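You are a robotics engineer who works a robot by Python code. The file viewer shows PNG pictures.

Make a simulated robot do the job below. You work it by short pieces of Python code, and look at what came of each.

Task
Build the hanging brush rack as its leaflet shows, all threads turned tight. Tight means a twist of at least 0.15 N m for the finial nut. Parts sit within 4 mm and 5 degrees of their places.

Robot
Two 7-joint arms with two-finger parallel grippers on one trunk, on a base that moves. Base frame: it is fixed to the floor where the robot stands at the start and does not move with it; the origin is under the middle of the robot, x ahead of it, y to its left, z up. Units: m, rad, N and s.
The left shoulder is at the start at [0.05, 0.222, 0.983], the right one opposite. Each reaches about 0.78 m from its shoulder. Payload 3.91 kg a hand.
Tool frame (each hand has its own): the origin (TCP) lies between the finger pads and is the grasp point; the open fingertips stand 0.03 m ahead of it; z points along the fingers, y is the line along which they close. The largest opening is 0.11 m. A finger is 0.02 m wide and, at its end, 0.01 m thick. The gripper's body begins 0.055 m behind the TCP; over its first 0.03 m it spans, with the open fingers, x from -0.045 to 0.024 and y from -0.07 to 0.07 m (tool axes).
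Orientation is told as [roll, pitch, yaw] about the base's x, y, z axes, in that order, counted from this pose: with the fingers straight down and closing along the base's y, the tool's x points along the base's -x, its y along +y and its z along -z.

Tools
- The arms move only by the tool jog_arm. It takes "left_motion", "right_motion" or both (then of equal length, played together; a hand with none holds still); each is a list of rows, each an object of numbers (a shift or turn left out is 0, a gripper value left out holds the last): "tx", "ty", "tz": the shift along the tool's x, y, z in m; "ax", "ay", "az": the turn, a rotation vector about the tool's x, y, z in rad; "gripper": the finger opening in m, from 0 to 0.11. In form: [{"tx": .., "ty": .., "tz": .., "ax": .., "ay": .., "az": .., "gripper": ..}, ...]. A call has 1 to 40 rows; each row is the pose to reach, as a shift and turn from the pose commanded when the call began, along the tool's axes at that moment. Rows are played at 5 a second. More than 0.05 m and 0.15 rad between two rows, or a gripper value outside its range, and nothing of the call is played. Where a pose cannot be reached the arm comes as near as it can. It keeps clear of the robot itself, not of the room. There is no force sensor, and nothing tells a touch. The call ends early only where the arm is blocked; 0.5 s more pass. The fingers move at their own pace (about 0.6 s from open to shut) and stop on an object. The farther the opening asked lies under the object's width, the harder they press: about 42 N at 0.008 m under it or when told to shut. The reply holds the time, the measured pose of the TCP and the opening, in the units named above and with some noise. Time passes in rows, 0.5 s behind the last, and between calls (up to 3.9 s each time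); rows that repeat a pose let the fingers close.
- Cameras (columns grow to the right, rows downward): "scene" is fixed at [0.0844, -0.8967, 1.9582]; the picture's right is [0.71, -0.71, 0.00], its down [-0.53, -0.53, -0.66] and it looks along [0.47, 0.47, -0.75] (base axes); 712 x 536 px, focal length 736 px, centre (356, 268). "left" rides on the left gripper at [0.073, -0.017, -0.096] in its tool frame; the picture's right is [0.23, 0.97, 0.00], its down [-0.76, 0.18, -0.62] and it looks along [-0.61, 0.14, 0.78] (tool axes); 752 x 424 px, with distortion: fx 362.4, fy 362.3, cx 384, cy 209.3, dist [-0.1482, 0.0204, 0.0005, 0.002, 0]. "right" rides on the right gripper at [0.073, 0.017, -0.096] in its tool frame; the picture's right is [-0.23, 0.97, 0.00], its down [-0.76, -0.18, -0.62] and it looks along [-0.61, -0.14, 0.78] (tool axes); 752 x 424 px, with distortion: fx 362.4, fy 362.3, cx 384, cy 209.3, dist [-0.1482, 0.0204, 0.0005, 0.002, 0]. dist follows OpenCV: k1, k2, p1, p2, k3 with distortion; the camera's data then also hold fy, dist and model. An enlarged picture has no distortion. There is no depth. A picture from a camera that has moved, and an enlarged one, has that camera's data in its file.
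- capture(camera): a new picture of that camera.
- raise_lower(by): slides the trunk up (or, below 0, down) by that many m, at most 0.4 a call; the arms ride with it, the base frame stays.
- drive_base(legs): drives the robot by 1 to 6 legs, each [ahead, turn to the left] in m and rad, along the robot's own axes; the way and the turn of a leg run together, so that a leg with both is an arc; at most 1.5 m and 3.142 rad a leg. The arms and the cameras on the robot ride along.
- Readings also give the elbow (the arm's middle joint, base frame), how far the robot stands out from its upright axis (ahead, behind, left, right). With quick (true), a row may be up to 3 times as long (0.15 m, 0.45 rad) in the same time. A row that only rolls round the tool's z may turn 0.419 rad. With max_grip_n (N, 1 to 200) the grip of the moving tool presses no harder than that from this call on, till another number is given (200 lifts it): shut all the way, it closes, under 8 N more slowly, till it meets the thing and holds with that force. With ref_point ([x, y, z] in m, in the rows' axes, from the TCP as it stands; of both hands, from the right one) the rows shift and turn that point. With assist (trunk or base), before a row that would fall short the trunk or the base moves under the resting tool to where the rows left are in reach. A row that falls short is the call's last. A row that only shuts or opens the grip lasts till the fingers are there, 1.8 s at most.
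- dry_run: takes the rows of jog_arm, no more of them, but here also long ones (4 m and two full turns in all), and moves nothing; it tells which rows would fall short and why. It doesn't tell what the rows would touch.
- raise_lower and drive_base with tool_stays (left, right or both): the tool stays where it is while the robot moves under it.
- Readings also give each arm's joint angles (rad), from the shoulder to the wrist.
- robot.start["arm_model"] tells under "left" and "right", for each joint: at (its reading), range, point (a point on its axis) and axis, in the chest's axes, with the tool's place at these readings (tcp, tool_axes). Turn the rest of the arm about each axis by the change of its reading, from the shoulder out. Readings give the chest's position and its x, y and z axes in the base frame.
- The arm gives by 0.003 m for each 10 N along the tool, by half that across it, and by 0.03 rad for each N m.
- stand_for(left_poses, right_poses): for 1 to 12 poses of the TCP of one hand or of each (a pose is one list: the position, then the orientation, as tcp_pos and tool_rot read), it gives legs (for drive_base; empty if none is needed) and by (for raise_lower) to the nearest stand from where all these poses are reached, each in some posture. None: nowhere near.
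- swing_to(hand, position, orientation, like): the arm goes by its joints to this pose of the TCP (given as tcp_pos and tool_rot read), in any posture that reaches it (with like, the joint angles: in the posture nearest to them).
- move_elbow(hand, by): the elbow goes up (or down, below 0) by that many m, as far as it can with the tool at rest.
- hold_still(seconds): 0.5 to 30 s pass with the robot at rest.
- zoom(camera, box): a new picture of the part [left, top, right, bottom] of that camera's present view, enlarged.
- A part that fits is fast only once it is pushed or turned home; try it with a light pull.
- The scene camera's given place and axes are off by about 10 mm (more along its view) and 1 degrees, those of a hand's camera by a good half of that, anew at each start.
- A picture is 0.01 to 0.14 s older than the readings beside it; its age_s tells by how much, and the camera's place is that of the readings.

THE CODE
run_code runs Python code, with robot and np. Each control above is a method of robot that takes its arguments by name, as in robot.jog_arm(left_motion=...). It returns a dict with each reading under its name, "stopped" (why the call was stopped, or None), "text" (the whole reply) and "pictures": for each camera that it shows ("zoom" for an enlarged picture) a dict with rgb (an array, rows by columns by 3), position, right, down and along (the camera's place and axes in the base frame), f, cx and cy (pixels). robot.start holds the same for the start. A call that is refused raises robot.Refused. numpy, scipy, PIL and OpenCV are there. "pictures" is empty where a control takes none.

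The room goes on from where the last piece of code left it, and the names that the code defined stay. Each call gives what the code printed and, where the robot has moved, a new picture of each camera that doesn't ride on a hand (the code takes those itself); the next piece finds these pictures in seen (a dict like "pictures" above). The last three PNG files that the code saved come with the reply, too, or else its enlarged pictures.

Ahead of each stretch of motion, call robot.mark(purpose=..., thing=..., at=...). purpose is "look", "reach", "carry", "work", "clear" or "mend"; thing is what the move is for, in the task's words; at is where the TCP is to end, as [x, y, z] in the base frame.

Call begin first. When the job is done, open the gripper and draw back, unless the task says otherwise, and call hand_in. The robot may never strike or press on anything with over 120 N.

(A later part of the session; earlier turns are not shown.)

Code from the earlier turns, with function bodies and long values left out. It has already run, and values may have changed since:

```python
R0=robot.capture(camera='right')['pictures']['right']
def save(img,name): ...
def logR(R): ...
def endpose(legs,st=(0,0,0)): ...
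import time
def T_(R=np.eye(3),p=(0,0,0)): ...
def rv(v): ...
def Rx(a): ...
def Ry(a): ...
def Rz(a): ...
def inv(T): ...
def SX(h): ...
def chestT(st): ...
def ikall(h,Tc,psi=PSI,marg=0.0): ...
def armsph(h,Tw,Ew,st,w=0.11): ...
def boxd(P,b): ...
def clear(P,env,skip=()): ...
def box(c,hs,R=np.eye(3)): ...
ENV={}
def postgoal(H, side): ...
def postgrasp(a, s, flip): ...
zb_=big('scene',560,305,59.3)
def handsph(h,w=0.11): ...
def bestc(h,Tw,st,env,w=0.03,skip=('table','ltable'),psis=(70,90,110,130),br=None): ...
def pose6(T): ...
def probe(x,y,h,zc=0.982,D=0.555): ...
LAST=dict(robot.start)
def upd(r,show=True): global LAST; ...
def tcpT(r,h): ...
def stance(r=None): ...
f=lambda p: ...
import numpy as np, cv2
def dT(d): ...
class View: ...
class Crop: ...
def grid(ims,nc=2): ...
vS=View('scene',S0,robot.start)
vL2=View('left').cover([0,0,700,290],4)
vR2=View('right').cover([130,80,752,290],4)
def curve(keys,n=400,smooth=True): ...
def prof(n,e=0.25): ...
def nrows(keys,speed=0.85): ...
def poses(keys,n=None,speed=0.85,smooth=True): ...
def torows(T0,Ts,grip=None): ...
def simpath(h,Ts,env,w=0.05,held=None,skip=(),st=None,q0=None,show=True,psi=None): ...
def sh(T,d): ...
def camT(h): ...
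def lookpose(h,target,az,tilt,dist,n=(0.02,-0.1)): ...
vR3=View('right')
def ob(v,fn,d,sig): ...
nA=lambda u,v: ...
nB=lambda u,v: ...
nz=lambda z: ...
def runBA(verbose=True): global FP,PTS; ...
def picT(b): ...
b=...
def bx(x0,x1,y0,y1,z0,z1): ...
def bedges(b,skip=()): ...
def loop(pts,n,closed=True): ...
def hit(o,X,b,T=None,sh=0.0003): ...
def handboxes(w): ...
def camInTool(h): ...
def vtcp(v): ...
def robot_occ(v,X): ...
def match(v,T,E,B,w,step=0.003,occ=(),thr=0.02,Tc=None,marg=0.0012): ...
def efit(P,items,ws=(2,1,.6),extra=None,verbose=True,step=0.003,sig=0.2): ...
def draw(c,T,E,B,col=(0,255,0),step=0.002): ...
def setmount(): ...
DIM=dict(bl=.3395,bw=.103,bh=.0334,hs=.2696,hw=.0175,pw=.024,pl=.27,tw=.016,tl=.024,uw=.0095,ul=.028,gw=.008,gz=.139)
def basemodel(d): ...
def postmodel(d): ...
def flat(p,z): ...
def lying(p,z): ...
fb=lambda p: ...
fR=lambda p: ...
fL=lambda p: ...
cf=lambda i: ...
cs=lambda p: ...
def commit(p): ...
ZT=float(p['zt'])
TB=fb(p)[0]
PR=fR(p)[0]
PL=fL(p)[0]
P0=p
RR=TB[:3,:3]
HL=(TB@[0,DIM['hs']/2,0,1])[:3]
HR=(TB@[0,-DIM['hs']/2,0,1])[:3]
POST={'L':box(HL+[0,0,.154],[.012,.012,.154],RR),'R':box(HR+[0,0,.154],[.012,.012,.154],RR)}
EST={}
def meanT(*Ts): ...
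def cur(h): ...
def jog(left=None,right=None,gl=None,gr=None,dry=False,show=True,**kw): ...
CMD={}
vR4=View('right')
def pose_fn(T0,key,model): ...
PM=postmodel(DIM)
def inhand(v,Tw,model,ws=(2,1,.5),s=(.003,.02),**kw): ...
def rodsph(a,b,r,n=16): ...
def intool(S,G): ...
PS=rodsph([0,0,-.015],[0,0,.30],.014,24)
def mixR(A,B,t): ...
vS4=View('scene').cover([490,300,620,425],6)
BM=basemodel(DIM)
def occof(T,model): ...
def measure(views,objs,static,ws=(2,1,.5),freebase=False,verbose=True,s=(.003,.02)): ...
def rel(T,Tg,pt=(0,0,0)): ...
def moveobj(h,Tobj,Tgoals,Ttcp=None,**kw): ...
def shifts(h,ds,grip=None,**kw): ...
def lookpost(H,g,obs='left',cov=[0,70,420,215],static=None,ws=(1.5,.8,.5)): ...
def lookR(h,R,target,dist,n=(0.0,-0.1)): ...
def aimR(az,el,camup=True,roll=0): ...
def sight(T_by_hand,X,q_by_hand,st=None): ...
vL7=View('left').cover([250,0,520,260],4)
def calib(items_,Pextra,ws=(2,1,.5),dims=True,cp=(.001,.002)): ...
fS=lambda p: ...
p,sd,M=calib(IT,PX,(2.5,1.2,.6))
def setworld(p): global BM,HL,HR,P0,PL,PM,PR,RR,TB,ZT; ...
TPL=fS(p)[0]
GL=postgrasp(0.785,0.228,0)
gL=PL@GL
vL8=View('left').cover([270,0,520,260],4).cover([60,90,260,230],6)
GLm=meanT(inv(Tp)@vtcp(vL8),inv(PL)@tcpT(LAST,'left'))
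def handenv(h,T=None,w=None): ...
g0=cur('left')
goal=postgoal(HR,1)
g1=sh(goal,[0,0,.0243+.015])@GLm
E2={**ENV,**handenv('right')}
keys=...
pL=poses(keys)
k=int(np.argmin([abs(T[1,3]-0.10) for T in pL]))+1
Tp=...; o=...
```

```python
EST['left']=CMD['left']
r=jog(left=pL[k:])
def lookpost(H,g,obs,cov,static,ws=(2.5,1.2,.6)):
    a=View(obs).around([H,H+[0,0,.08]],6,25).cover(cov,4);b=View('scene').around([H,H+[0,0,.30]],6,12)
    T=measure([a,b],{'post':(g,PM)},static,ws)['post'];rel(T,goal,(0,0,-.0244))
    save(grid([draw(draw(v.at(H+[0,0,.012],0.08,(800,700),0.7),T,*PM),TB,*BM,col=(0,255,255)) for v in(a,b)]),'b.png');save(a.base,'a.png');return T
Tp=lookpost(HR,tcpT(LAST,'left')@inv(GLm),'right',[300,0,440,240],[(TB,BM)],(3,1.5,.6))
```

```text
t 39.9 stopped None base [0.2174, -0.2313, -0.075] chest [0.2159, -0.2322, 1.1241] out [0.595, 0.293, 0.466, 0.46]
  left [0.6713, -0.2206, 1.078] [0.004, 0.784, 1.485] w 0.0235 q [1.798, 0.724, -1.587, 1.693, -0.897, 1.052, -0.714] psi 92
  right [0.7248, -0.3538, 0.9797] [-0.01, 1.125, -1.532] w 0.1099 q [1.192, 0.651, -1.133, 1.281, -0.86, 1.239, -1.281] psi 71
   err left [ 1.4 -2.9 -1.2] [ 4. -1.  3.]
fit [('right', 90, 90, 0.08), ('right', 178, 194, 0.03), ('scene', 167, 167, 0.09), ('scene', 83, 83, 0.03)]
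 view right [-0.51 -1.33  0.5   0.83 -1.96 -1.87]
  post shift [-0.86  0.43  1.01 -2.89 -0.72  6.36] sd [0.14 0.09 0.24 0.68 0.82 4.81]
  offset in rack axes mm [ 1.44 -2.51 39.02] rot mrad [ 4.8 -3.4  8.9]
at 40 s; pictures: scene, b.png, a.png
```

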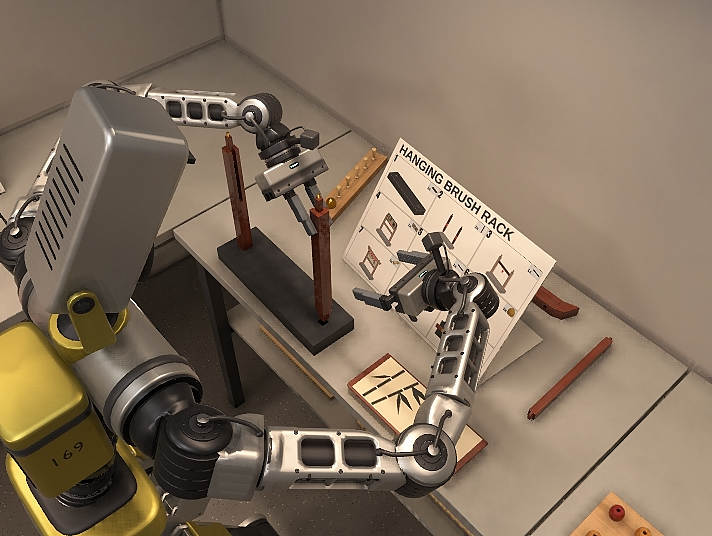

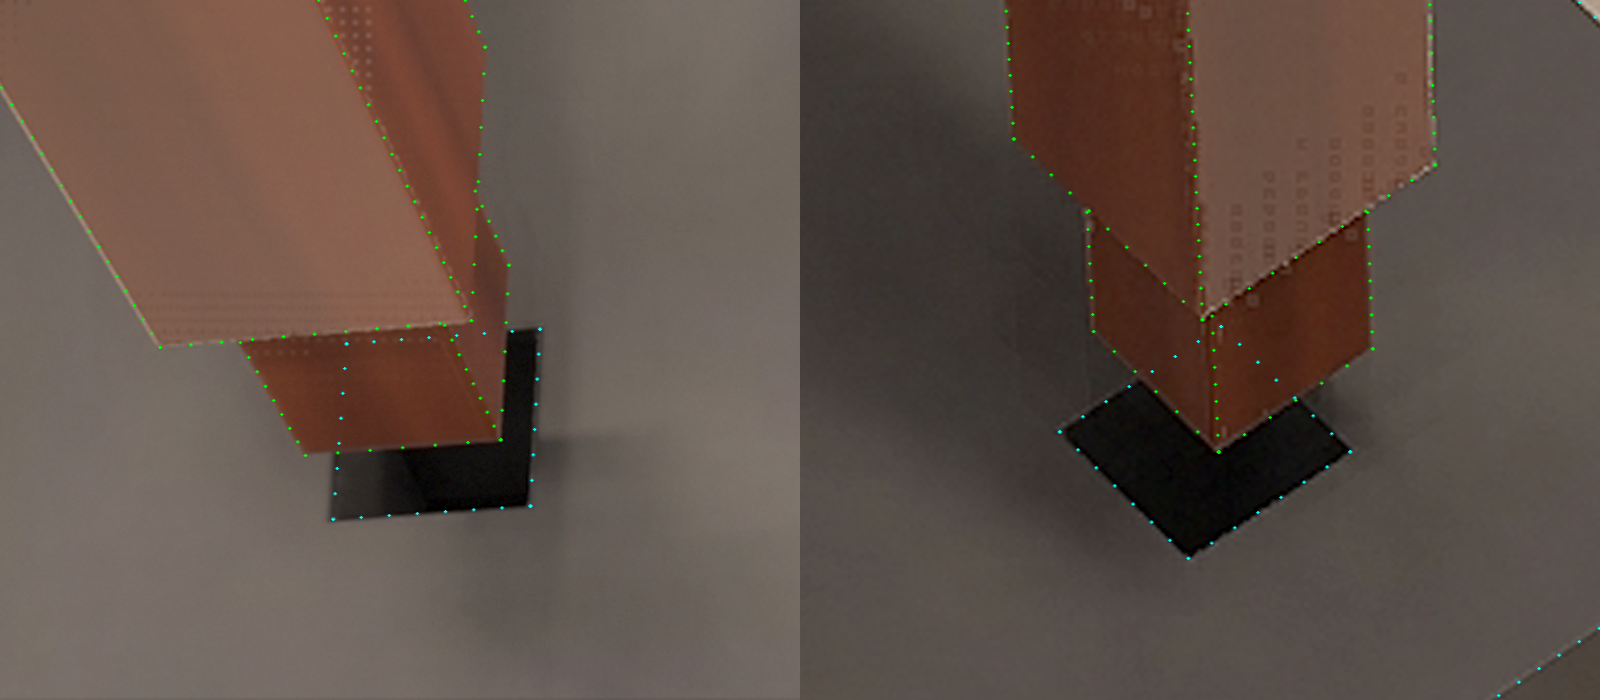

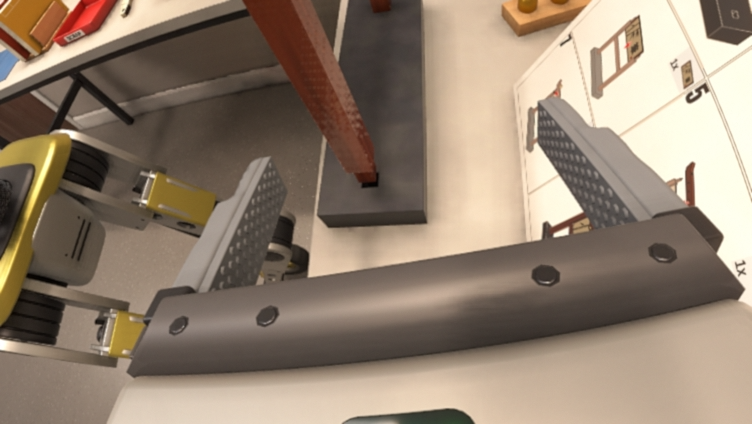

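```python
def partial(T,Tg,k,pt):
    "goal with only part k of the rotation error taken out, the point pt on target"
    R=rv(logR(T[:3,:3]@Tg[:3,:3].T)*(1-k))@Tg[:3,:3];return T_(R,(Tg@np.r_[pt,1])[:3]-R@np.array(pt))
g=partial(Tp,sh(goal,[0,0,.0244+.0025]),0.5,(0,0,-.0244))
r=moveobj('left',Tp,poses([Tp,g],3))
Tp=lookpost(HR,g,'right',[300,0,440,240],[(TB,BM)])
```

```text
t 40.9 stopped None base [0.2174, -0.2313, -0.075] chest [0.216, -0.2321, 1.1241] out [0.595, 0.293, 0.471, 0.46]
  left [0.6704, -0.2157, 1.0655] [0.004, 0.784, 1.483] w 0.0235 q [1.773, 0.742, -1.593, 1.712, -0.911, 1.035, -0.728] psi 92
  right [0.7249, -0.3537, 0.9796] [-0.01, 1.125, -1.532] w 0.1099 q [1.192, 0.651, -1.133, 1.281, -0.86, 1.239, -1.281] psi 71
   err left [-0.3  1.7 -0.3] [ 2. -2.  2.]
fit [('right', 94, 94, 0.05), ('right', 178, 193, 0.03), ('scene', 176, 176, 0.09), ('scene', 81, 81, 0.04)]
 view right [-0.67 -1.44  0.52  0.91 -1.98 -1.85]
  post shift [ 0.76  0.82 -0.43  2.41  2.97  3.43] sd [0.13 0.08 0.23 0.63 0.78 4.64]
  offset in rack axes mm [-0.88  0.68 26.47] rot mrad [-0.6  0.7  7.9]
at 41 s; pictures: scene, b.png, a.png
```

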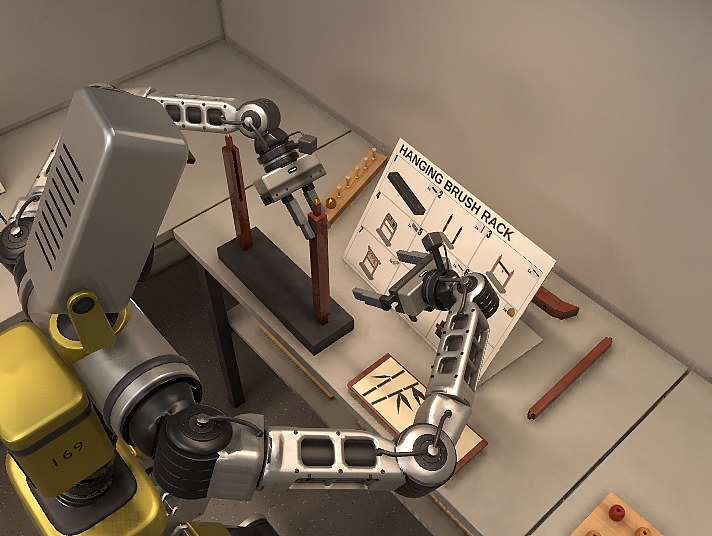

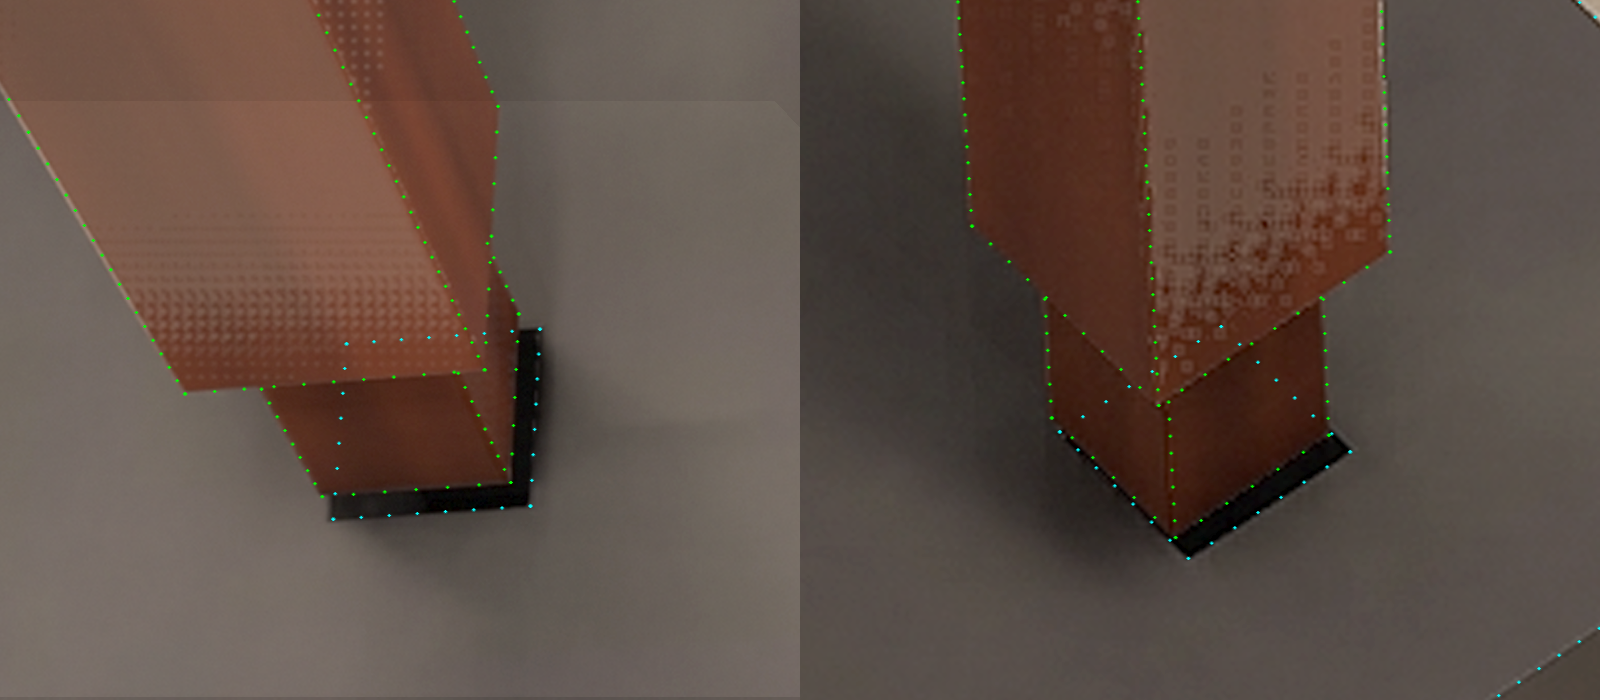

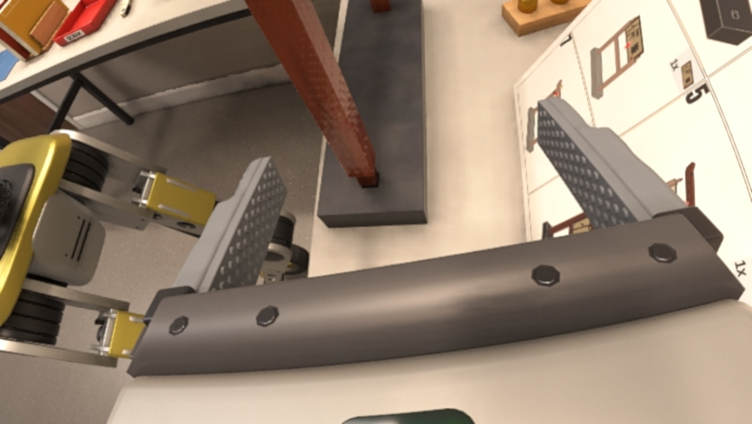

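```python
r=shifts('left',[(.8,-.62,-.3),(.8,-.62,-1.2),(.8,-.62,-2.8),(.8,-.62,-4.5)])
Tp=lookpost(HR,sh(goal,[0,0,.0228]),'right',[300,0,440,240],[(TB,BM)])
```

```text
t 42.2 stopped None base [0.2174, -0.2313, -0.075] chest [0.216, -0.2321, 1.1241] out [0.595, 0.293, 0.471, 0.46]
  left [0.6704, -0.2184, 1.0621] [0.001, 0.785, 1.48] w 0.0235 q [1.765, 0.742, -1.595, 1.716, -0.918, 1.026, -0.731] psi 92
  right [0.7249, -0.3538, 0.9796] [-0.01, 1.125, -1.532] w 0.1099 q [1.192, 0.651, -1.133, 1.281, -0.86, 1.239, -1.281] psi 71
   err left [-0.7 -2.   1.1] [-1. -2. -1.]
fit [('right', 82, 82, 0.06), ('right', 179, 192, 0.03), ('scene', 158, 159, 0.11), ('scene', 79, 79, 0.04)]
 view right [-0.65 -1.35  0.5   0.78 -1.94 -1.78]
  post shift [-0.03  0.22 -0.65 -0.92  0.19  9.39] sd [0.14 0.09 0.27 0.73 0.9  4.93]
  offset in rack axes mm [-0.2  -0.04 22.15] rot mrad [-0.2 -0.9  9.4]
at 42 s; pictures: scene, b.png, a.png
```

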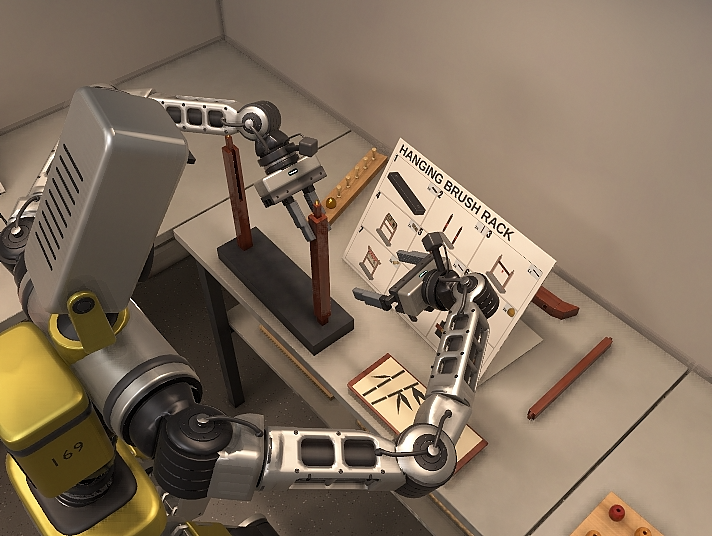

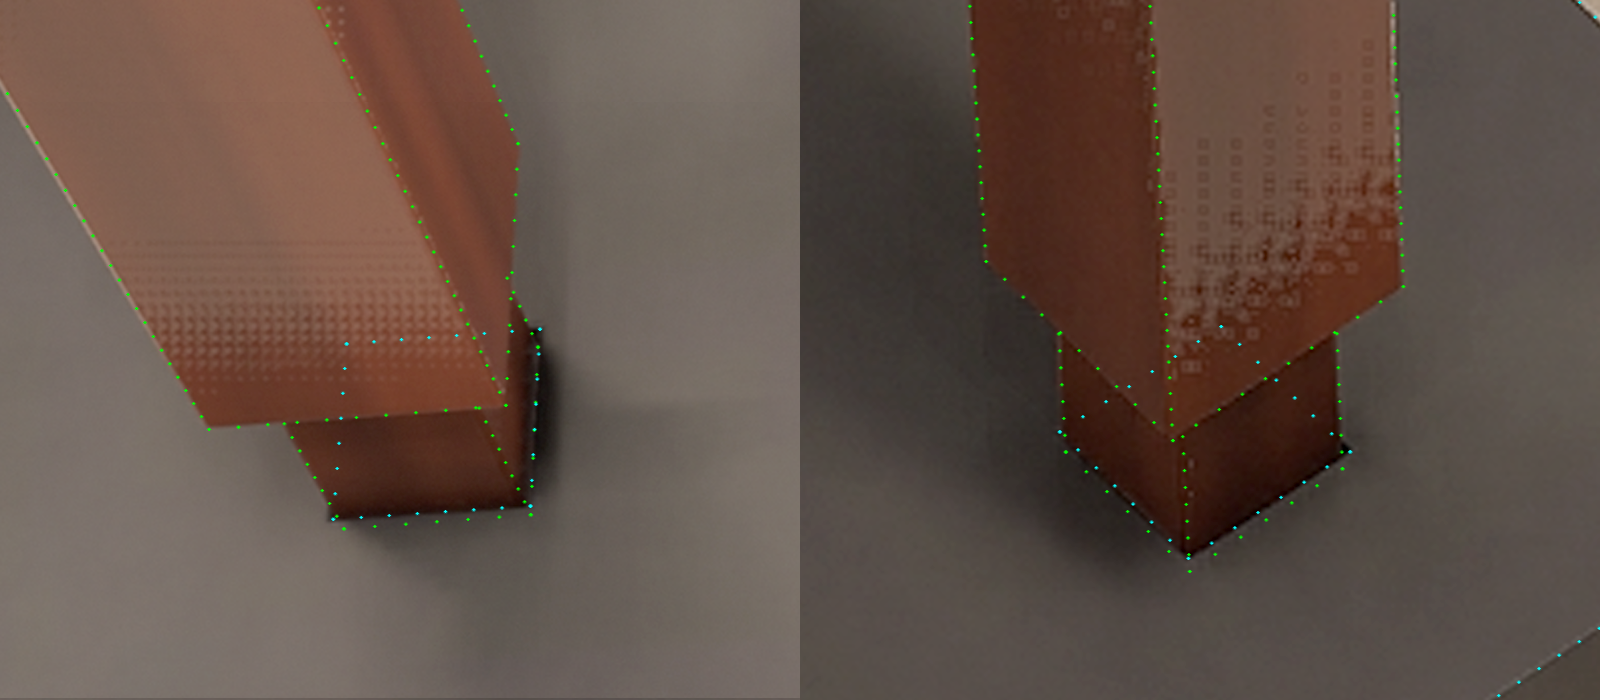

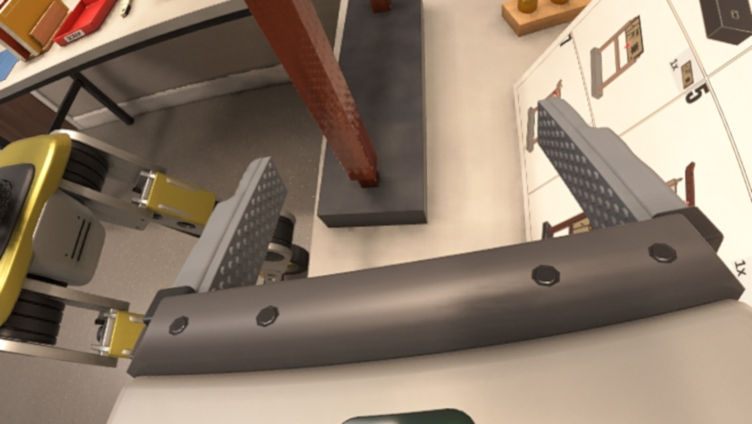

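```python
r=shifts('left',[(0,0,-d) for d in(3,8,13,18,22,25,27.5,29)])
Tp=lookpost(HR,sh(goal,[0,0,.0006]),'right',[300,0,440,240],[(TB,BM)])
```

```text
t 44.1 stopped None base [0.2174, -0.2313, -0.075] chest [0.2142, -0.2314, 1.1238] out [0.594, 0.293, 0.473, 0.46]
  left [0.6696, -0.2163, 1.0409] [0.0, 0.789, 1.482] w 0.0235 q [1.719, 0.749, -1.607, 1.728, -0.946, 0.99, -0.752] psi 92
  right [0.7244, -0.3544, 0.9807] [-0.009, 1.125, -1.53] w 0.1099 q [1.19, 0.651, -1.133, 1.279, -0.86, 1.239, -1.283] psi 71
   err left [-0.8  2.1  7.8] [-4. -0.  3.]
fit [('right', 76, 76, 0.05), ('right', 167, 182, 0.03), ('scene', 146, 146, 0.09), ('scene', 69, 69, 0.03)]
 view right [-0.32  0.04 -0.08 -0.55 -1.24 -1.85]
  post shift [ 0.05  0.1  -0.18  0.11  3.07 10.16] sd [0.15 0.1  0.26 0.73 0.88 4.73]
  offset in rack axes mm [-0.11 -0.03  0.42] rot mrad [-3.1  0.1 10.2]
at 44 s; pictures: scene, b.png, a.png
```

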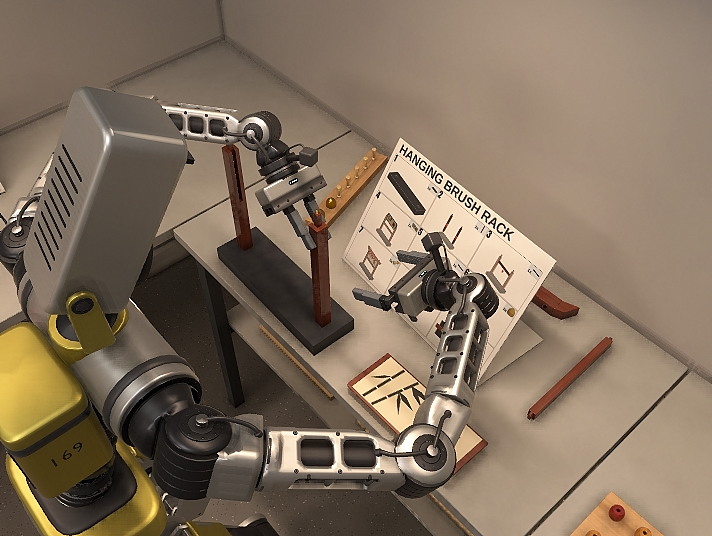

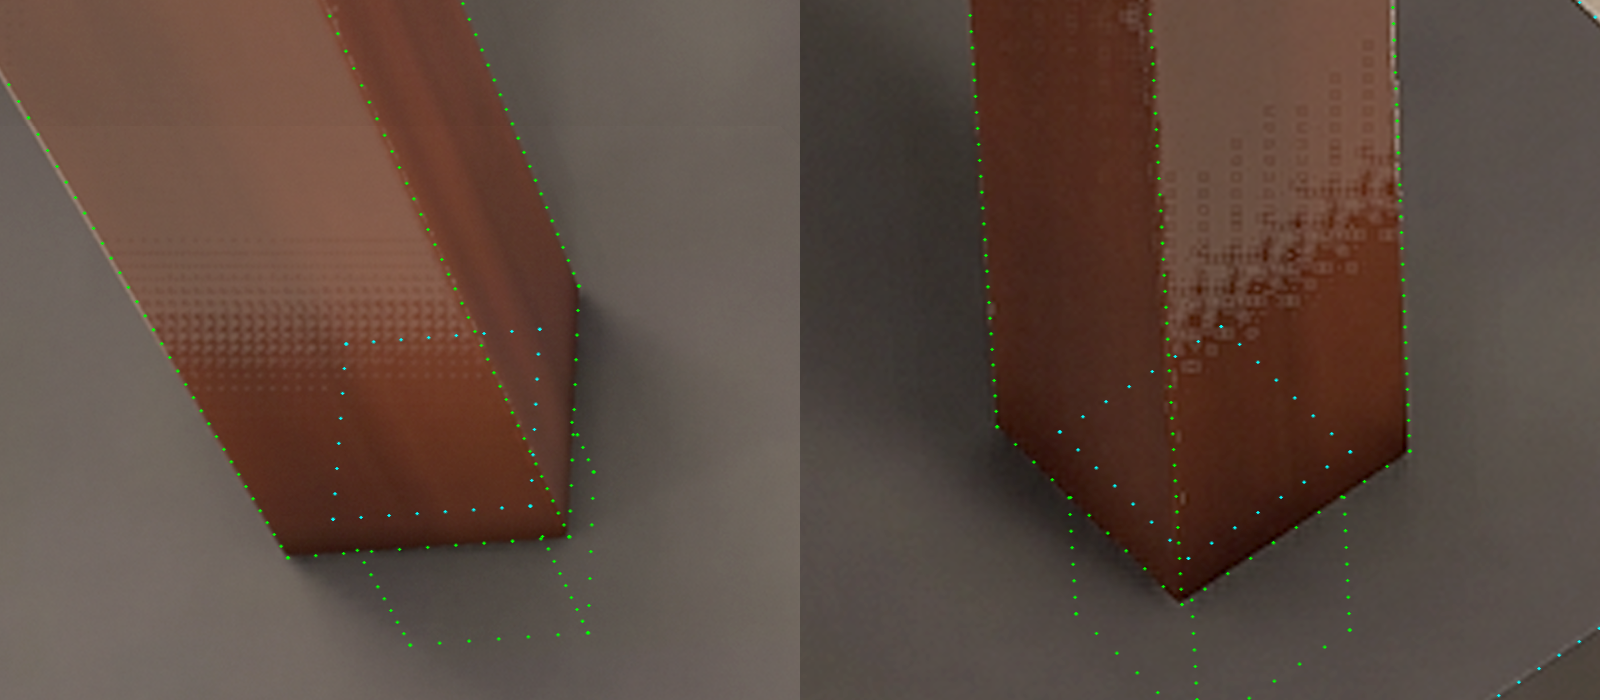

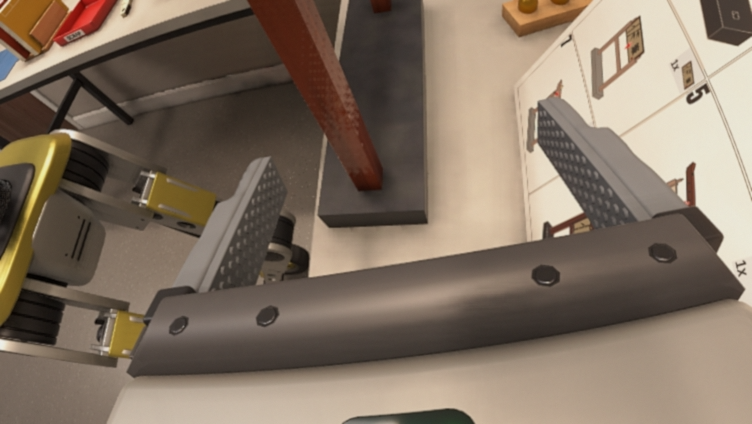

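```python
TPR=Tp
RD_=dict(rl=.2448,rw=.016,rh=.020,rt=.006,rx=.0065)
def railmodel(d): # long axis y, z up, origin in the middle
    b=bx(-d['rw']/2,d['rw']/2,-d['rl']/2,d['rl']/2,-d['rh']/2,d['rh']/2);t=bx(-d['rt']/2,d['rt']/2,-d['rl']/2-d['rx'],d['rl']/2+d['rx'],-.005,.005)
    E=bedges(b,['+y','-y'])
    for s in(1,-1):
        y=s*d['rl']/2;ny=[0,s,0]
        for sx in(1,-1):
            E.append(np.r_[sx*d['rw']/2,y,-d['rh']/2,sx*d['rw']/2,y,d['rh']/2,sx,0,0,ny])
            for sz in(1,-1):E.append(np.r_[sx*d['rw']/2,y,sz*d['rh']/2,sx*.003,y,sz*d['rh']/2,0,0,sz,ny])
            E.append(np.r_[sx*d['rt']/2,y+s*d['rx'],-.005,sx*d['rt']/2,y+s*d['rx'],.005,sx,0,0,ny])
    return E,[b,t]
P={k:(v,.001) for k,v in RD_.items()};P['r']=([.9232,-.6555,-.052-np.pi/2],[.003,.003,.01]);P['v4']=(np.zeros(6),[.0007]*3+[.0013]*3)
fr=lambda p:(flat(p['r'],ZT+p['rh']/2),*railmodel(p))
p,sd,M=efit(P,[(vS,fr,None),(vR3,fr,None),(vS4,fr,None),(vR4,fr,lambda p:vR4.T(None,p['v4']))],(3,1.5,.6));print({k:np.round(v*1e3,2) for k,v in p.items()})
RD_.update({k:float(p[k]) for k in RD_});RM=railmodel(RD_);TRAIL=fr(p)[0]
PD=dict(nl=.2585,nh=.104,nt=.006,ci=.1175,c0=-.046,c1=.048)
def panelmodel(d): # rack axes: x thickness (picture on -x), y length, z up; origin in the middle
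    t=d['nt']/2;l=d['nl']/2;h=d['nh']/2;b=bx(-t,t,-l,l,-h+.004,h)
    E=bedges(b,['-z'])+loop([(-t,-d['ci'],d['c0']),(-t,d['ci'],d['c0']),(-t,d['ci'],d['c1']),(-t,-d['ci'],d['c1'])],[-1,0,0])
    E+=[np.r_[.0013,-l+.003,-h,.0013,l-.003,-h,0,0,-1,0,0,-1],np.r_[-.0013,-l+.003,-h,-.0013,l-.003,-h,0,0,-1,-1,0,0]]
    return E,[b]
P={k:(v,.002) for k,v in PD.items()};P['nt']=(.006,.0003);P['r']=([.652,-.4975,-.0665],[.003,.003,.01]);P['z']=(.7772,.002)
fp_=lambda p:(T_(Rz(p['r'][2])@Ry(np.pi/2),[p['r'][0],p['r'][1],p['z']]),*panelmodel(p))
p,sd,M=efit(P,[(vS,fp_,None),(vR2,fp_,None),(vL2,fp_,None)],(3,1.5,.6));print({k:np.round(v*1e3,2) for k,v in p.items()})
PD.update({k:float(p[k]) for k in PD});NM=panelmodel(PD);TPAN=fp_(p)[0]
save(np.vstack([np.hstack([draw(vS.at(TRAIL[:3,3],0.3,(800,700)),TRAIL,*RM).im,draw(vS.at(TPAN[:3,3],0.32,(900,700)),TPAN,*NM).im]),draw(vR2.at(TPAN[:3,3],0.17,(1700,800)),TPAN,*NM,step=.004).im]),'a.png')
```

```text
fit [('scene', 132, 132, 0.06), ('right', 103, 103, 0.12), ('scene', 132, 132, 0.06), ('right', 50, 51, 0.13)]
{'rl': np.float64(243.74), 'rw': np.float64(15.78), 'rh': np.float64(18.93), 'rt': np.float64(6.03), 'rx': np.float64(7.45), 'r': array([  922.44,  -655.16, -1620.05]), 'v4': array([ 0.36, -0.84,  0.05,  0.28,  0.35,  0.22])}
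fit [('scene', 274, 303, 0.04), ('right', 173, 198, 0.19), ('left', 108, 108, 0.07)]
{'nl': np.float64(258.77), 'nh': np.float64(102.03), 'nt': np.float64(6.42), 'ci': np.float64(118.03), 'c0': np.float64(-47.22), 'c1': np.float64(48.25), 'r': array([ 652.09, -497.41,  -67.98]), 'z': np.float64(777.26)}
at 44 s; pictures: a.png
```

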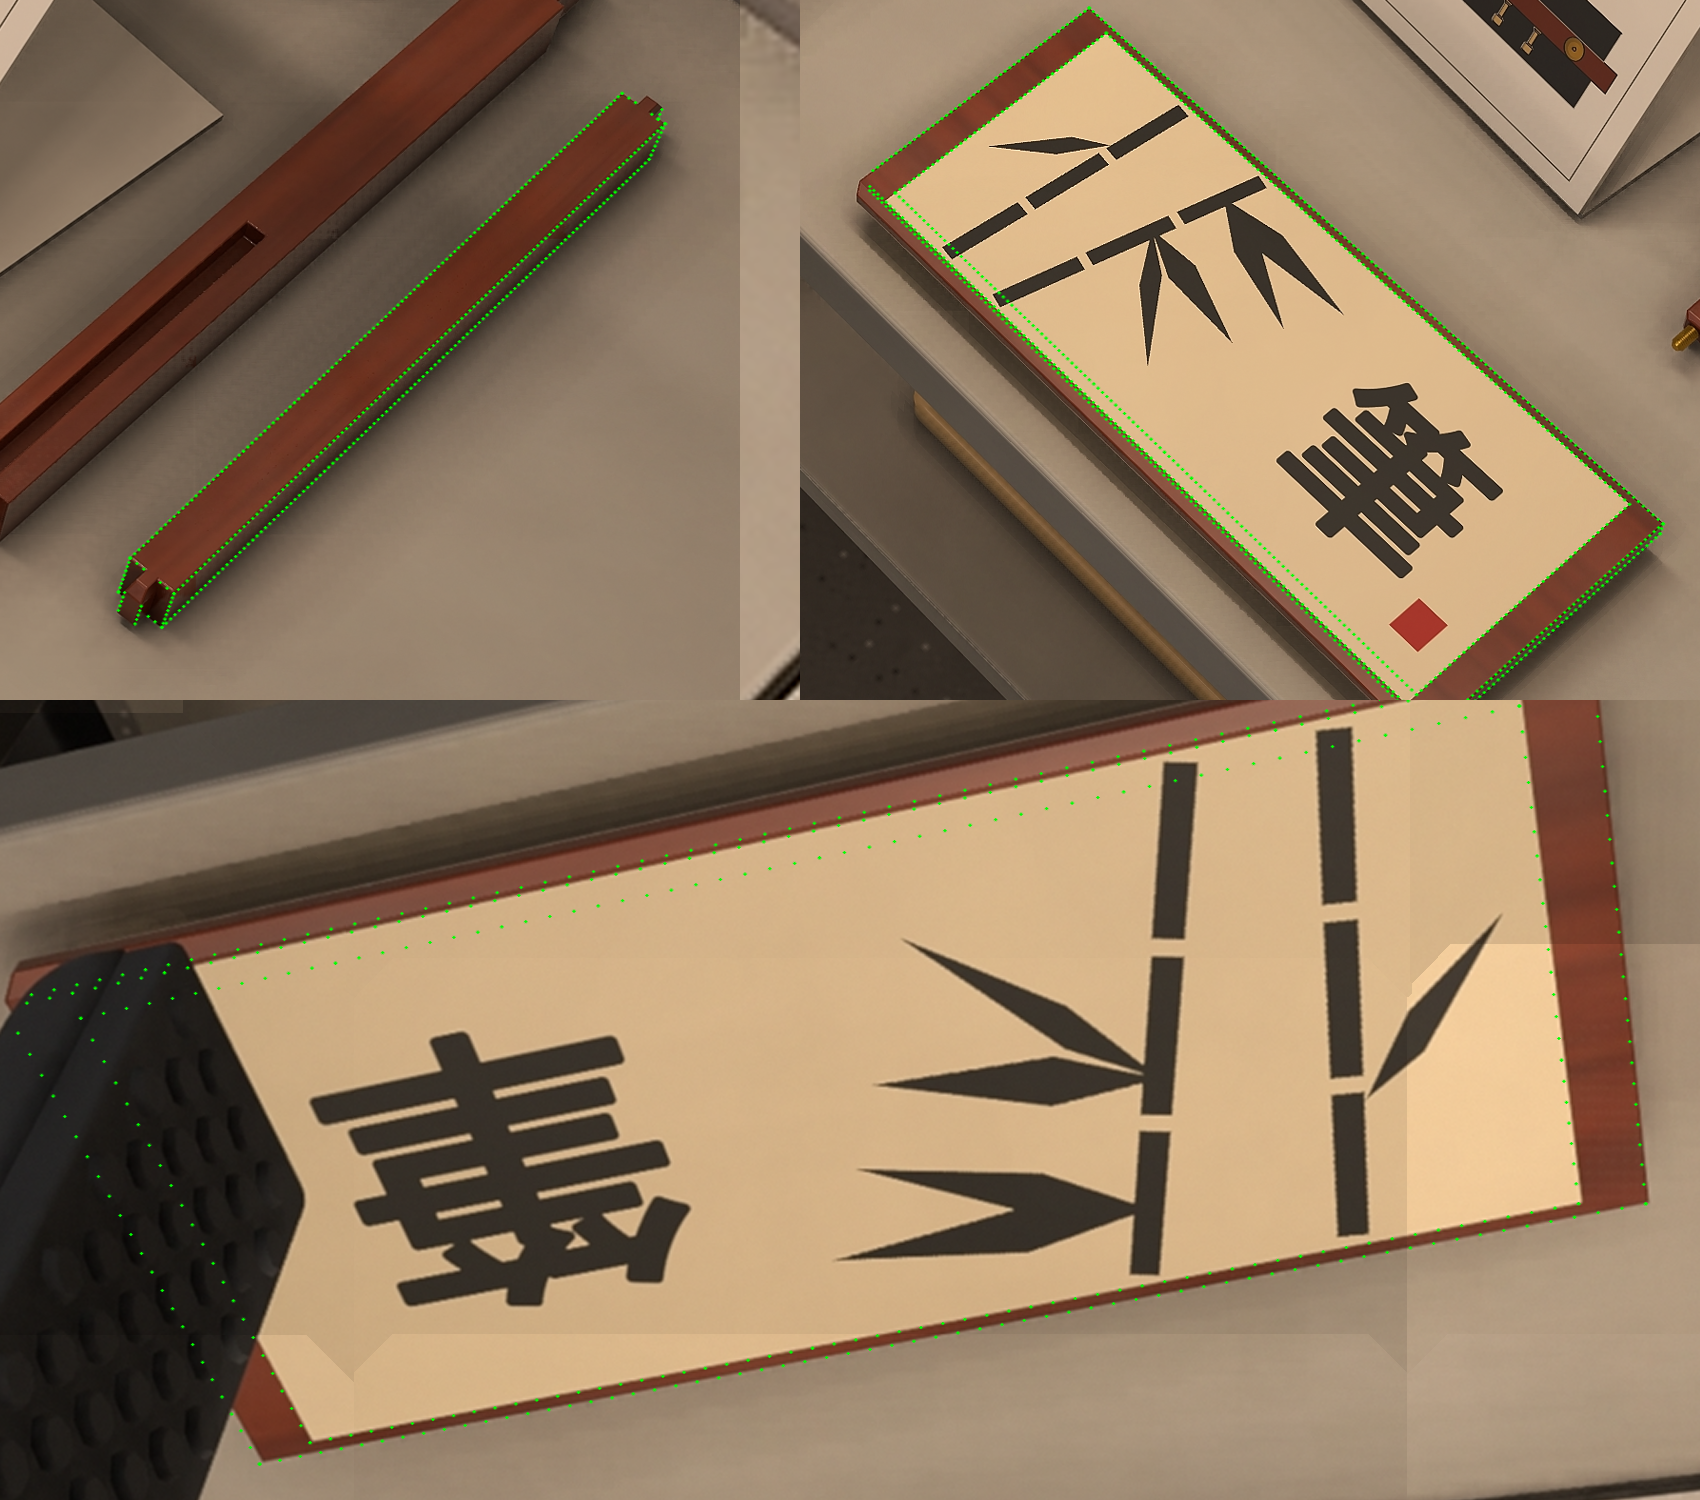

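```python
PD.update(nh=.1085,c0=-.0485,c1=.0515,nt=.006)
P={k:(v,.002) for k,v in PD.items()};P['nt']=(.006,.0003);P['r']=([.64885,-.4972,-.068],[.003,.003,.01]);P['z']=(.7773,.002)
p,sd,M=efit(P,[(vS,fp_,None),(vR2,fp_,None),(vL2,fp_,None)],(1.5,1,.6));print({k:np.round(v*1e3,2) for k,v in p.items()})
PD.update({k:float(p[k]) for k in PD});NM=panelmodel(PD);TPAN=fp_(p)[0]
cn=(TPAN@[0,.125,-.052,1])[:3];cn2=(TPAN@[0,-.125,-.052,1])[:3]
vR0=View('right',R0,robot.start).add(b if isinstance(b,dict) else zb_) 
save(grid([draw(v.at(c,0.05,(800,600)),TPAN,*NM,step=.0015) for v,c in((vS,cn),(vS,cn2),(vR2,cn),(vR0,cn+[0,-.012,0]))]),'a.png')
```

```text
fit [('scene', 303, 303, 0.06), ('right', 190, 198, 0.25), ('left', 105, 105, 0.07)]
{'nl': np.float64(258.74), 'nh': np.float64(108.37), 'nt': np.float64(6.41), 'ci': np.float64(118.03), 'c0': np.float64(-48.79), 'c1': np.float64(51.42), 'r': array([ 648.93, -497.18,  -67.91]), 'z': np.float64(777.25)}
at 44 s; pictures: a.png
```

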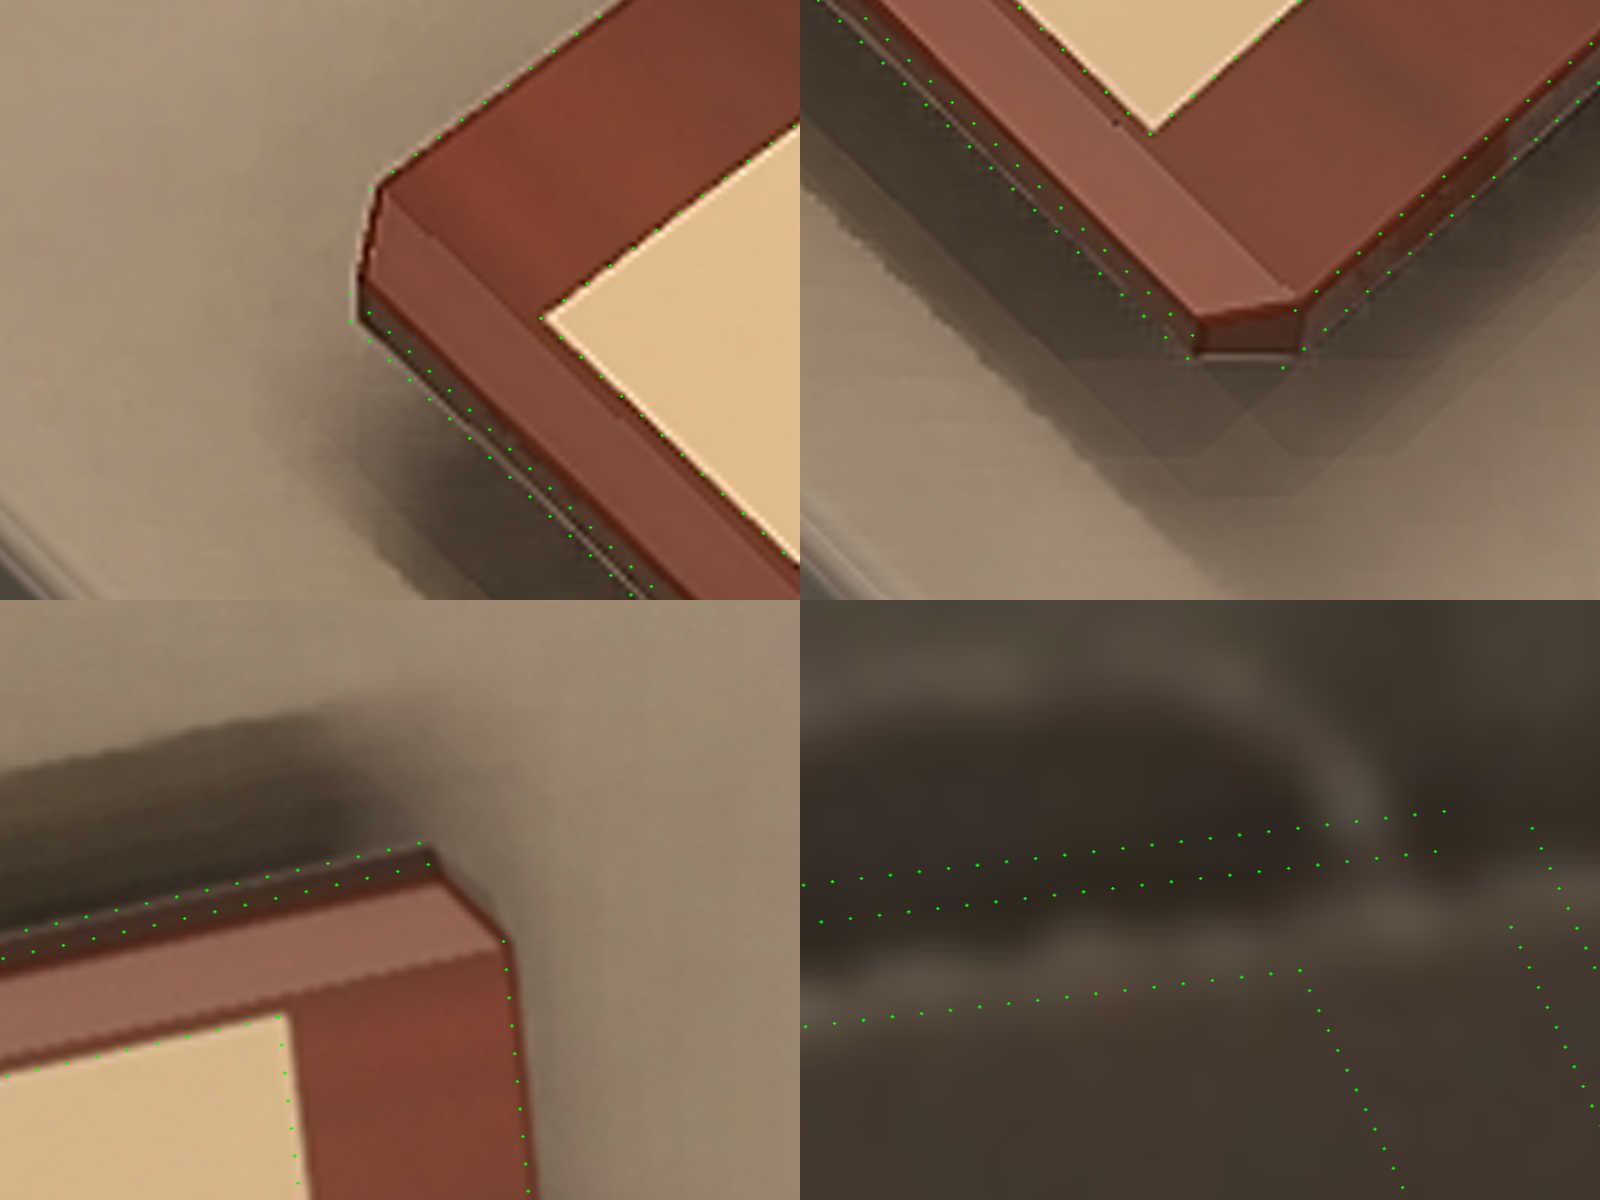

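```python
def postenv(T,n): return {n:(T@T_(p=[0,0,.135]),np.array([.012,.012,.135])),n+'t':(T@T_(p=[0,0,.289]),np.array([.005,.005,.02]))}
for k in('pL','postL','postR'):ENV.pop(k,None)
ENV.update(postenv(TPL,'pL'));ENV.update(postenv(TPR,'pR'))
ENV['panel']=(TPAN@T_(p=[.007,0,0]),np.array([.010,.13,.054]))
def railgrasp(a,off):
    z=np.array([0,np.sin(a),-np.cos(a)]);x=np.array([0,np.cos(a),np.sin(a)]);h=-RD_['rh']/2+.0035+.03*np.cos(a)+.008*np.sin(a)
    return T_(np.stack([x,np.cross(z,x),z],1),[0,-off-h*np.tan(a),h])
railgoal=TB@T_(p=[0,0,DIM['gz']+RD_['rh']/2])
st0=stance();print(st0)
def drv(st,legs,dz=0): e=endpose(legs,st[:3]);return (e[0],e[1],e[2],st[3]+dz)
for legs in([[0.08,0]],[[0.075,0.12]],[[0.07,0.2]]):
  st=drv(st0,legs);print(np.round(st,3))
  for a,off in((0.25,0.0),(0.33,0.005),(0.4,0.0)):
    G=railgrasp(a,off)
    print('  ',a,off,'pick',bestc('right',TRAIL@G,st,ENV,0.04,skip=('table','rail'),psis=(70,90,110)),'D',np.linalg.norm((inv(chestT(st))@TRAIL@G@[0,0,-.19,1])[:3]-[.05,-.2222,0]).round(3))
    print('      top',bestc('right',sh(railgoal,[0,0,.175])@G,st,ENV,0.016,psis=(70,90,110)),'| down',bestc('right',railgoal@G,st,ENV,0.035,psis=(70,90,110)))
TOPS=np.array([HL+[0,0,.27],HR+[0,0,.27]])
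st=drv(st0,[[0.075,0.12]])
for az,el,d in((-1.15,0.25,0.38),(-1.0,0.3,0.38),(-1.3,0.3,0.38),(-0.9,0.2,0.36)):
    o=lookR('left',aimR(az,el),TOPS.mean(0)+[0,0.03,0],d,(-0.05,-0.15));c=o@camInTool('left');v_=(TOPS-c[:3,3])@c[:3,:3]
    print(az,el,o[:3,3],c[:3,3],(v_[:,:2]/v_[:,2:]*362+[384,209]).round(),bestc('left',o,st,ENV,0.11,psis=(50,70,90)))
```

```text
(0.2142, -0.2314, -0.075, 1.1238)
[ 0.294 -0.237 -0.075  1.124]
   0.25 0.0 pick  D 0.592
      top 70:m0.15,0.104pRt8 90:m0.23,0.111pRt24 110:m0.26,0.111pRt24 | down 70:m0.27,-0.021pRt11 90:m0.31,-0.002pRt11 110:m0.29,0.015pRt12
   0.33 0.005 pick 70:m0.89,0.052leaf14 90:m0.95,0.052leaf14 110:m0.68,0.052leaf14 D 0.573
      top 70:m0.23,0.100pRt24 90:m0.31,0.100pRt24 110:m0.35,0.100pRt24 | down 70:m0.35,-0.017pRt12 90:m0.38,-0.005pRt12 110:m0.36,0.008pRt12
   0.4 0.0 pick 70:m0.86,0.053leaf20 90:m1.00,0.053leaf20 110:m0.68,0.053leaf20 D 0.566
      top 70:m0.27,0.097pRt24 90:m0.35,0.097pRt24 110:m0.38,0.097pRt24 | down 70:m0.38,-0.022pRt12 90:m0.42,-0.009pRt12 110:m0.39,0.001pRt13
[ 0.289 -0.233  0.045  1.124]
   0.25 0.0 pick 70:m0.84,0.047leaf14 90:m0.93,0.047leaf14 110:m0.72,0.047leaf14 D 0.576
      top 70:m0.14,0.100pRt8 90:m0.35,0.111pRt24 110:m0.43,0.111pRt24 | down 70:m0.39,-0.023pRt11 90:m0.48,-0.002pRt11 110:m0.45,0.015pRt12
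   0.33 0.005 pick 70:m0.85,0.052leaf14 90:m1.01,0.052leaf14 110:m0.70,0.052leaf14 D 0.557
      top 70:m0.22,0.100pRt24 90:m0.44,0.100pRt24 110:m0.51,0.100pRt24 | down 70:m0.47,-0.018pRt12 90:m0.55,-0.005pRt12 110:m0.52,0.009pRt12
   0.4 0.0 pick 70:m0.83,0.053leaf20 90:m1.09,0.053leaf20 110:m0.70,0.053leaf20 D 0.55
      top 70:m0.29,0.097pRt24 90:m0.52,0.097pRt24 110:m0.54,0.097pRt24 | down 70:m0.54,-0.023pRt12 90:m0.58,-0.009pRt12 110:m0.55,0.002pRt13
[ 0.284 -0.23   0.125  1.124]
   0.25 0.0 pick 70:m0.82,0.047leaf14 90:m0.93,0.047leaf14 110:m0.73,0.047leaf14 D 0.568
      top 70:m0.13,0.098pRt8 90:m0.35,0.111pRt24 110:m0.53,0.111pRt24 | down 70:m0.38,-0.024pRt11 90:m0.59,-0.002pRt11 110:m0.56,0.016pRt12
   0.33 0.005 pick 70:m0.84,0.052leaf14 90:m1.01,0.052leaf14 110:m0.72,0.052leaf14 D 0.549
      top 70:m0.21,0.100pRt24 90:m0.44,0.100pRt24 110:m0.61,0.100pRt24 | down 70:m0.46,-0.019pRt12 90:m0.66,-0.005pRt12 110:m0.63,0.010pRt12
   0.4 0.0 pick 70:m0.82,0.053leaf20 90:m1.09,0.053leaf20 110:m0.72,0.053leaf20 D 0.542
      top 70:m0.28,0.097pRt24 90:m0.52,0.097pRt24 110:m0.64,0.097pRt24 | down 70:m0.53,-0.024pRt12 90:m0.69,-0.009pRt12 110:m0.66,0.002pRt13
-1.15 0.25 [0.6055 0.1077 1.2344] [0.5932 0.1889 1.3271] [[296. 216.]
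 [433.  89.]] 50:m0.63,0.089block1 70:m0.65,0.139pLt39
-1.0 0.3 [0.5844 0.087  1.2439] [0.5627 0.1614 1.3404] [[283. 207.]
 [451.  94.]] 50:m0.48,0.098block1 50:m0.33,0.098block1 70:m0.48,0.146pLt39
-1.3 0.3 [0.6354 0.1087 1.2439] [0.6366 0.1862 1.3404] [[311. 228.]
 [419.  76.]] 50:m0.47,0.109block1 70:m0.16,0.141pLt39 70:m0.59,0.141pLt39 90:m0.64,0.141pLt39
-0.9 0.2 [0.5669 0.0772 1.2114] [0.532  0.1563 1.3   ] [[270. 197.]
 [461. 107.]] 50:m0.27,0.080block1
at 44 s; pictures: none, as the robot has not moved
```

```python
def railgrasp(a,off,flip):
    z=np.array([0,np.sin(a),-np.cos(a)]);x=np.array([0,np.cos(a),np.sin(a)])*(1 if flip else -1);h=-RD_['rh']/2+.0035+.03*np.cos(a)+.008*abs(np.sin(a))
    return T_(np.stack([x,np.cross(z,x),z],1),[0,-off-h*np.tan(a),h])
GRr=railgrasp(0.66,0.098,0);GLr=railgrasp(0,-0.012,0)
st=(0.216,-0.2315,-0.075,1.124)
print('pick',bestc('right',TRAIL@GRr,st,ENV,0.04,skip=('table','rail'),psis=(70,90,110)))
print('top',bestc('left',sh(railgoal,[0,0,.175])@GLr,st,ENV,0.016,psis=(60,75,90,105)),'\ndown',bestc('left',railgoal@GLr,st,ENV,0.035,psis=(60,75,90,105)))
def ik1(h,Tw,st,psis,qref):
    c=[r for r in ikall(h,inv(chestT(st))@Tw,np.radians(psis)) if r[1][5]>0 and r[1][1]<1.9 and abs(r[1][6]-qref)<2]
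    return max(c,key=lambda r:r[3]) if c else None
def sphd(A,B): return (np.linalg.norm(A[:,None,:3]-B[None,:,:3],axis=2)-A[:,None,3]-B[None,:,3]).min()
RS=rodsph([0,-.12,0],[0,.12,0],.012,20)
def toW(S,T): S=S.copy();S[:,:3]=S[:,:3]@T[:3,:3].T+T[:3,3];return S
res=[];t=time.time()
for cx in(0.56,0.62,0.68,0.74):
 for cy in(-0.15,-0.22,-0.29,-0.36):
  for cz in(1.0,1.07,1.14):
   for yaw in(0.6,1.0,1.4):
    for pit in(0,0.35):
     for rol in(0,0.35):
      T=T_(Rz(yaw-np.pi/2)@Rx(-pit)@Ry(-rol),[cx,cy,cz]);a=ik1('right',T@GRr,st,[80],-2);b=ik1('left',T@GLr,st,[85],-1.3)
      if a is None or b is None:continue
      A=armsph('right',T@GRr,(chestT(st)@np.r_[a[2],1])[:3],st,.05);B=armsph('left',T@GLr,(chestT(st)@np.r_[b[2],1])[:3],st,.05)
      c=min(clear(A,ENV)[0],clear(B,ENV)[0],clear(toW(RS,T),ENV)[0]);res.append((min(a[3],b[3],c*8),cx,cy,cz,yaw,pit,rol,round(a[3],2),round(b[3],2),c,round(sphd(A,B),3),a[1].round(2),b[1].round(2)))
res.sort(key=lambda r:-r[0]);print(time.time()-t)
for r in res[:10]:print(r[1:])
```

```text
pick 70:m0.14,0.022panel18 90:m0.29,0.022panel18 110:m0.43,0.022panel18
top 90:m0.10,0.111pLt33 105:m0.26,0.111pLt33 
down 75:m0.18,0.029pR18 90:m0.38,0.029pR18 105:m0.58,0.029pR18
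1.4095354080200195
(0.62, -0.15, 1.0, 1.0, 0.35, 0, np.float64(0.37), np.float64(0.44), 0.0529, np.float64(0.033), array([ 1.63,  0.33, -1.21,  1.98, -1.54,  1.64, -2.55]), array([ 1.64,  0.78, -1.42,  1.8 , -1.17,  1.57, -1.01]))
(0.56, -0.15, 1.0, 1.0, 0.35, 0, np.float64(0.33), np.float64(0.46), 0.0774, np.float64(0.033), array([ 1.62,  0.3 , -1.16,  2.18, -1.51,  1.68, -2.34]), array([ 1.64,  0.87, -1.39,  2.05, -1.16,  1.52, -0.85]))
(0.74, -0.36, 1.14, 0.6, 0, 0.35, np.float64(0.3), np.float64(0.33), 0.099, np.float64(0.033), array([ 1.83,  0.89, -1.18,  2.12, -1.74,  1.58, -2.71]), array([ 1.91, -0.08, -1.3 ,  0.81, -1.5 ,  1.62, -1.52]))
(0.74, -0.29, 1.14, 0.6, 0, 0.35, np.float64(0.29), np.float64(0.38), 0.0602, np.float64(0.033), array([ 1.77,  0.62, -1.11,  2.08, -1.84,  1.71, -2.55]), array([ 1.9 ,  0.17, -1.33,  1.09, -1.44,  1.63, -1.49]))
(0.62, -0.15, 1.14, 1.0, 0, 0.35, np.float64(0.29), np.float64(0.28), 0.0744, np.float64(0.033), array([ 1.74,  0.35, -0.99,  2.2 , -1.75,  1.71, -2.53]), array([ 1.97,  0.74, -1.28,  1.93, -1.32,  1.72, -0.8 ]))
(0.68, -0.15, 1.14, 1.0, 0, 0.35, np.float64(0.29), np.float64(0.32), 0.0352, np.float64(0.033), array([ 1.75,  0.4 , -1.09,  2.03, -1.79,  1.58, -2.72]), array([ 1.96,  0.68, -1.34,  1.71, -1.39,  1.69, -0.97]))
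(0.62, -0.15, 1.07, 1.0, 0.35, 0, np.float64(0.27), np.float64(0.33), 0.0569, np.float64(0.033), array([ 1.76,  0.28, -1.12,  1.86, -1.4 ,  1.73, -2.58]), array([ 1.8 ,  0.74, -1.41,  1.71, -1.04,  1.68, -0.99]))
(0.56, -0.22, 1.07, 1.0, 0.35, 0, np.float64(0.27), np.float64(0.42), 0.0512, np.float64(0.033), array([ 1.78,  0.54, -1.03,  2.16, -1.23,  1.73, -2.49]), array([ 1.77,  0.6 , -1.32,  1.88, -1.06,  1.59, -0.69]))
(0.74, -0.29, 1.07, 0.6, 0, 0.35, np.float64(0.3), np.float64(0.49), 0.0337, np.float64(0.033), array([ 1.61,  0.67, -1.19,  2.21, -2.01,  1.64, -2.49]), array([ 1.77,  0.24, -1.37,  1.26, -1.51,  1.52, -1.42]))
(0.56, -0.29, 1.07, 1.0, 0.35, 0, np.float64(0.29), np.float64(0.43), 0.0335, np.float64(0.033), array([ 1.85,  0.85, -1.09,  2.23, -1.11,  1.69, -2.7 ]), array([ 1.75,  0.37, -1.31,  1.74, -1.13,  1.57, -0.61]))
at 44 s; pictures: none, as the robot has not moved
```

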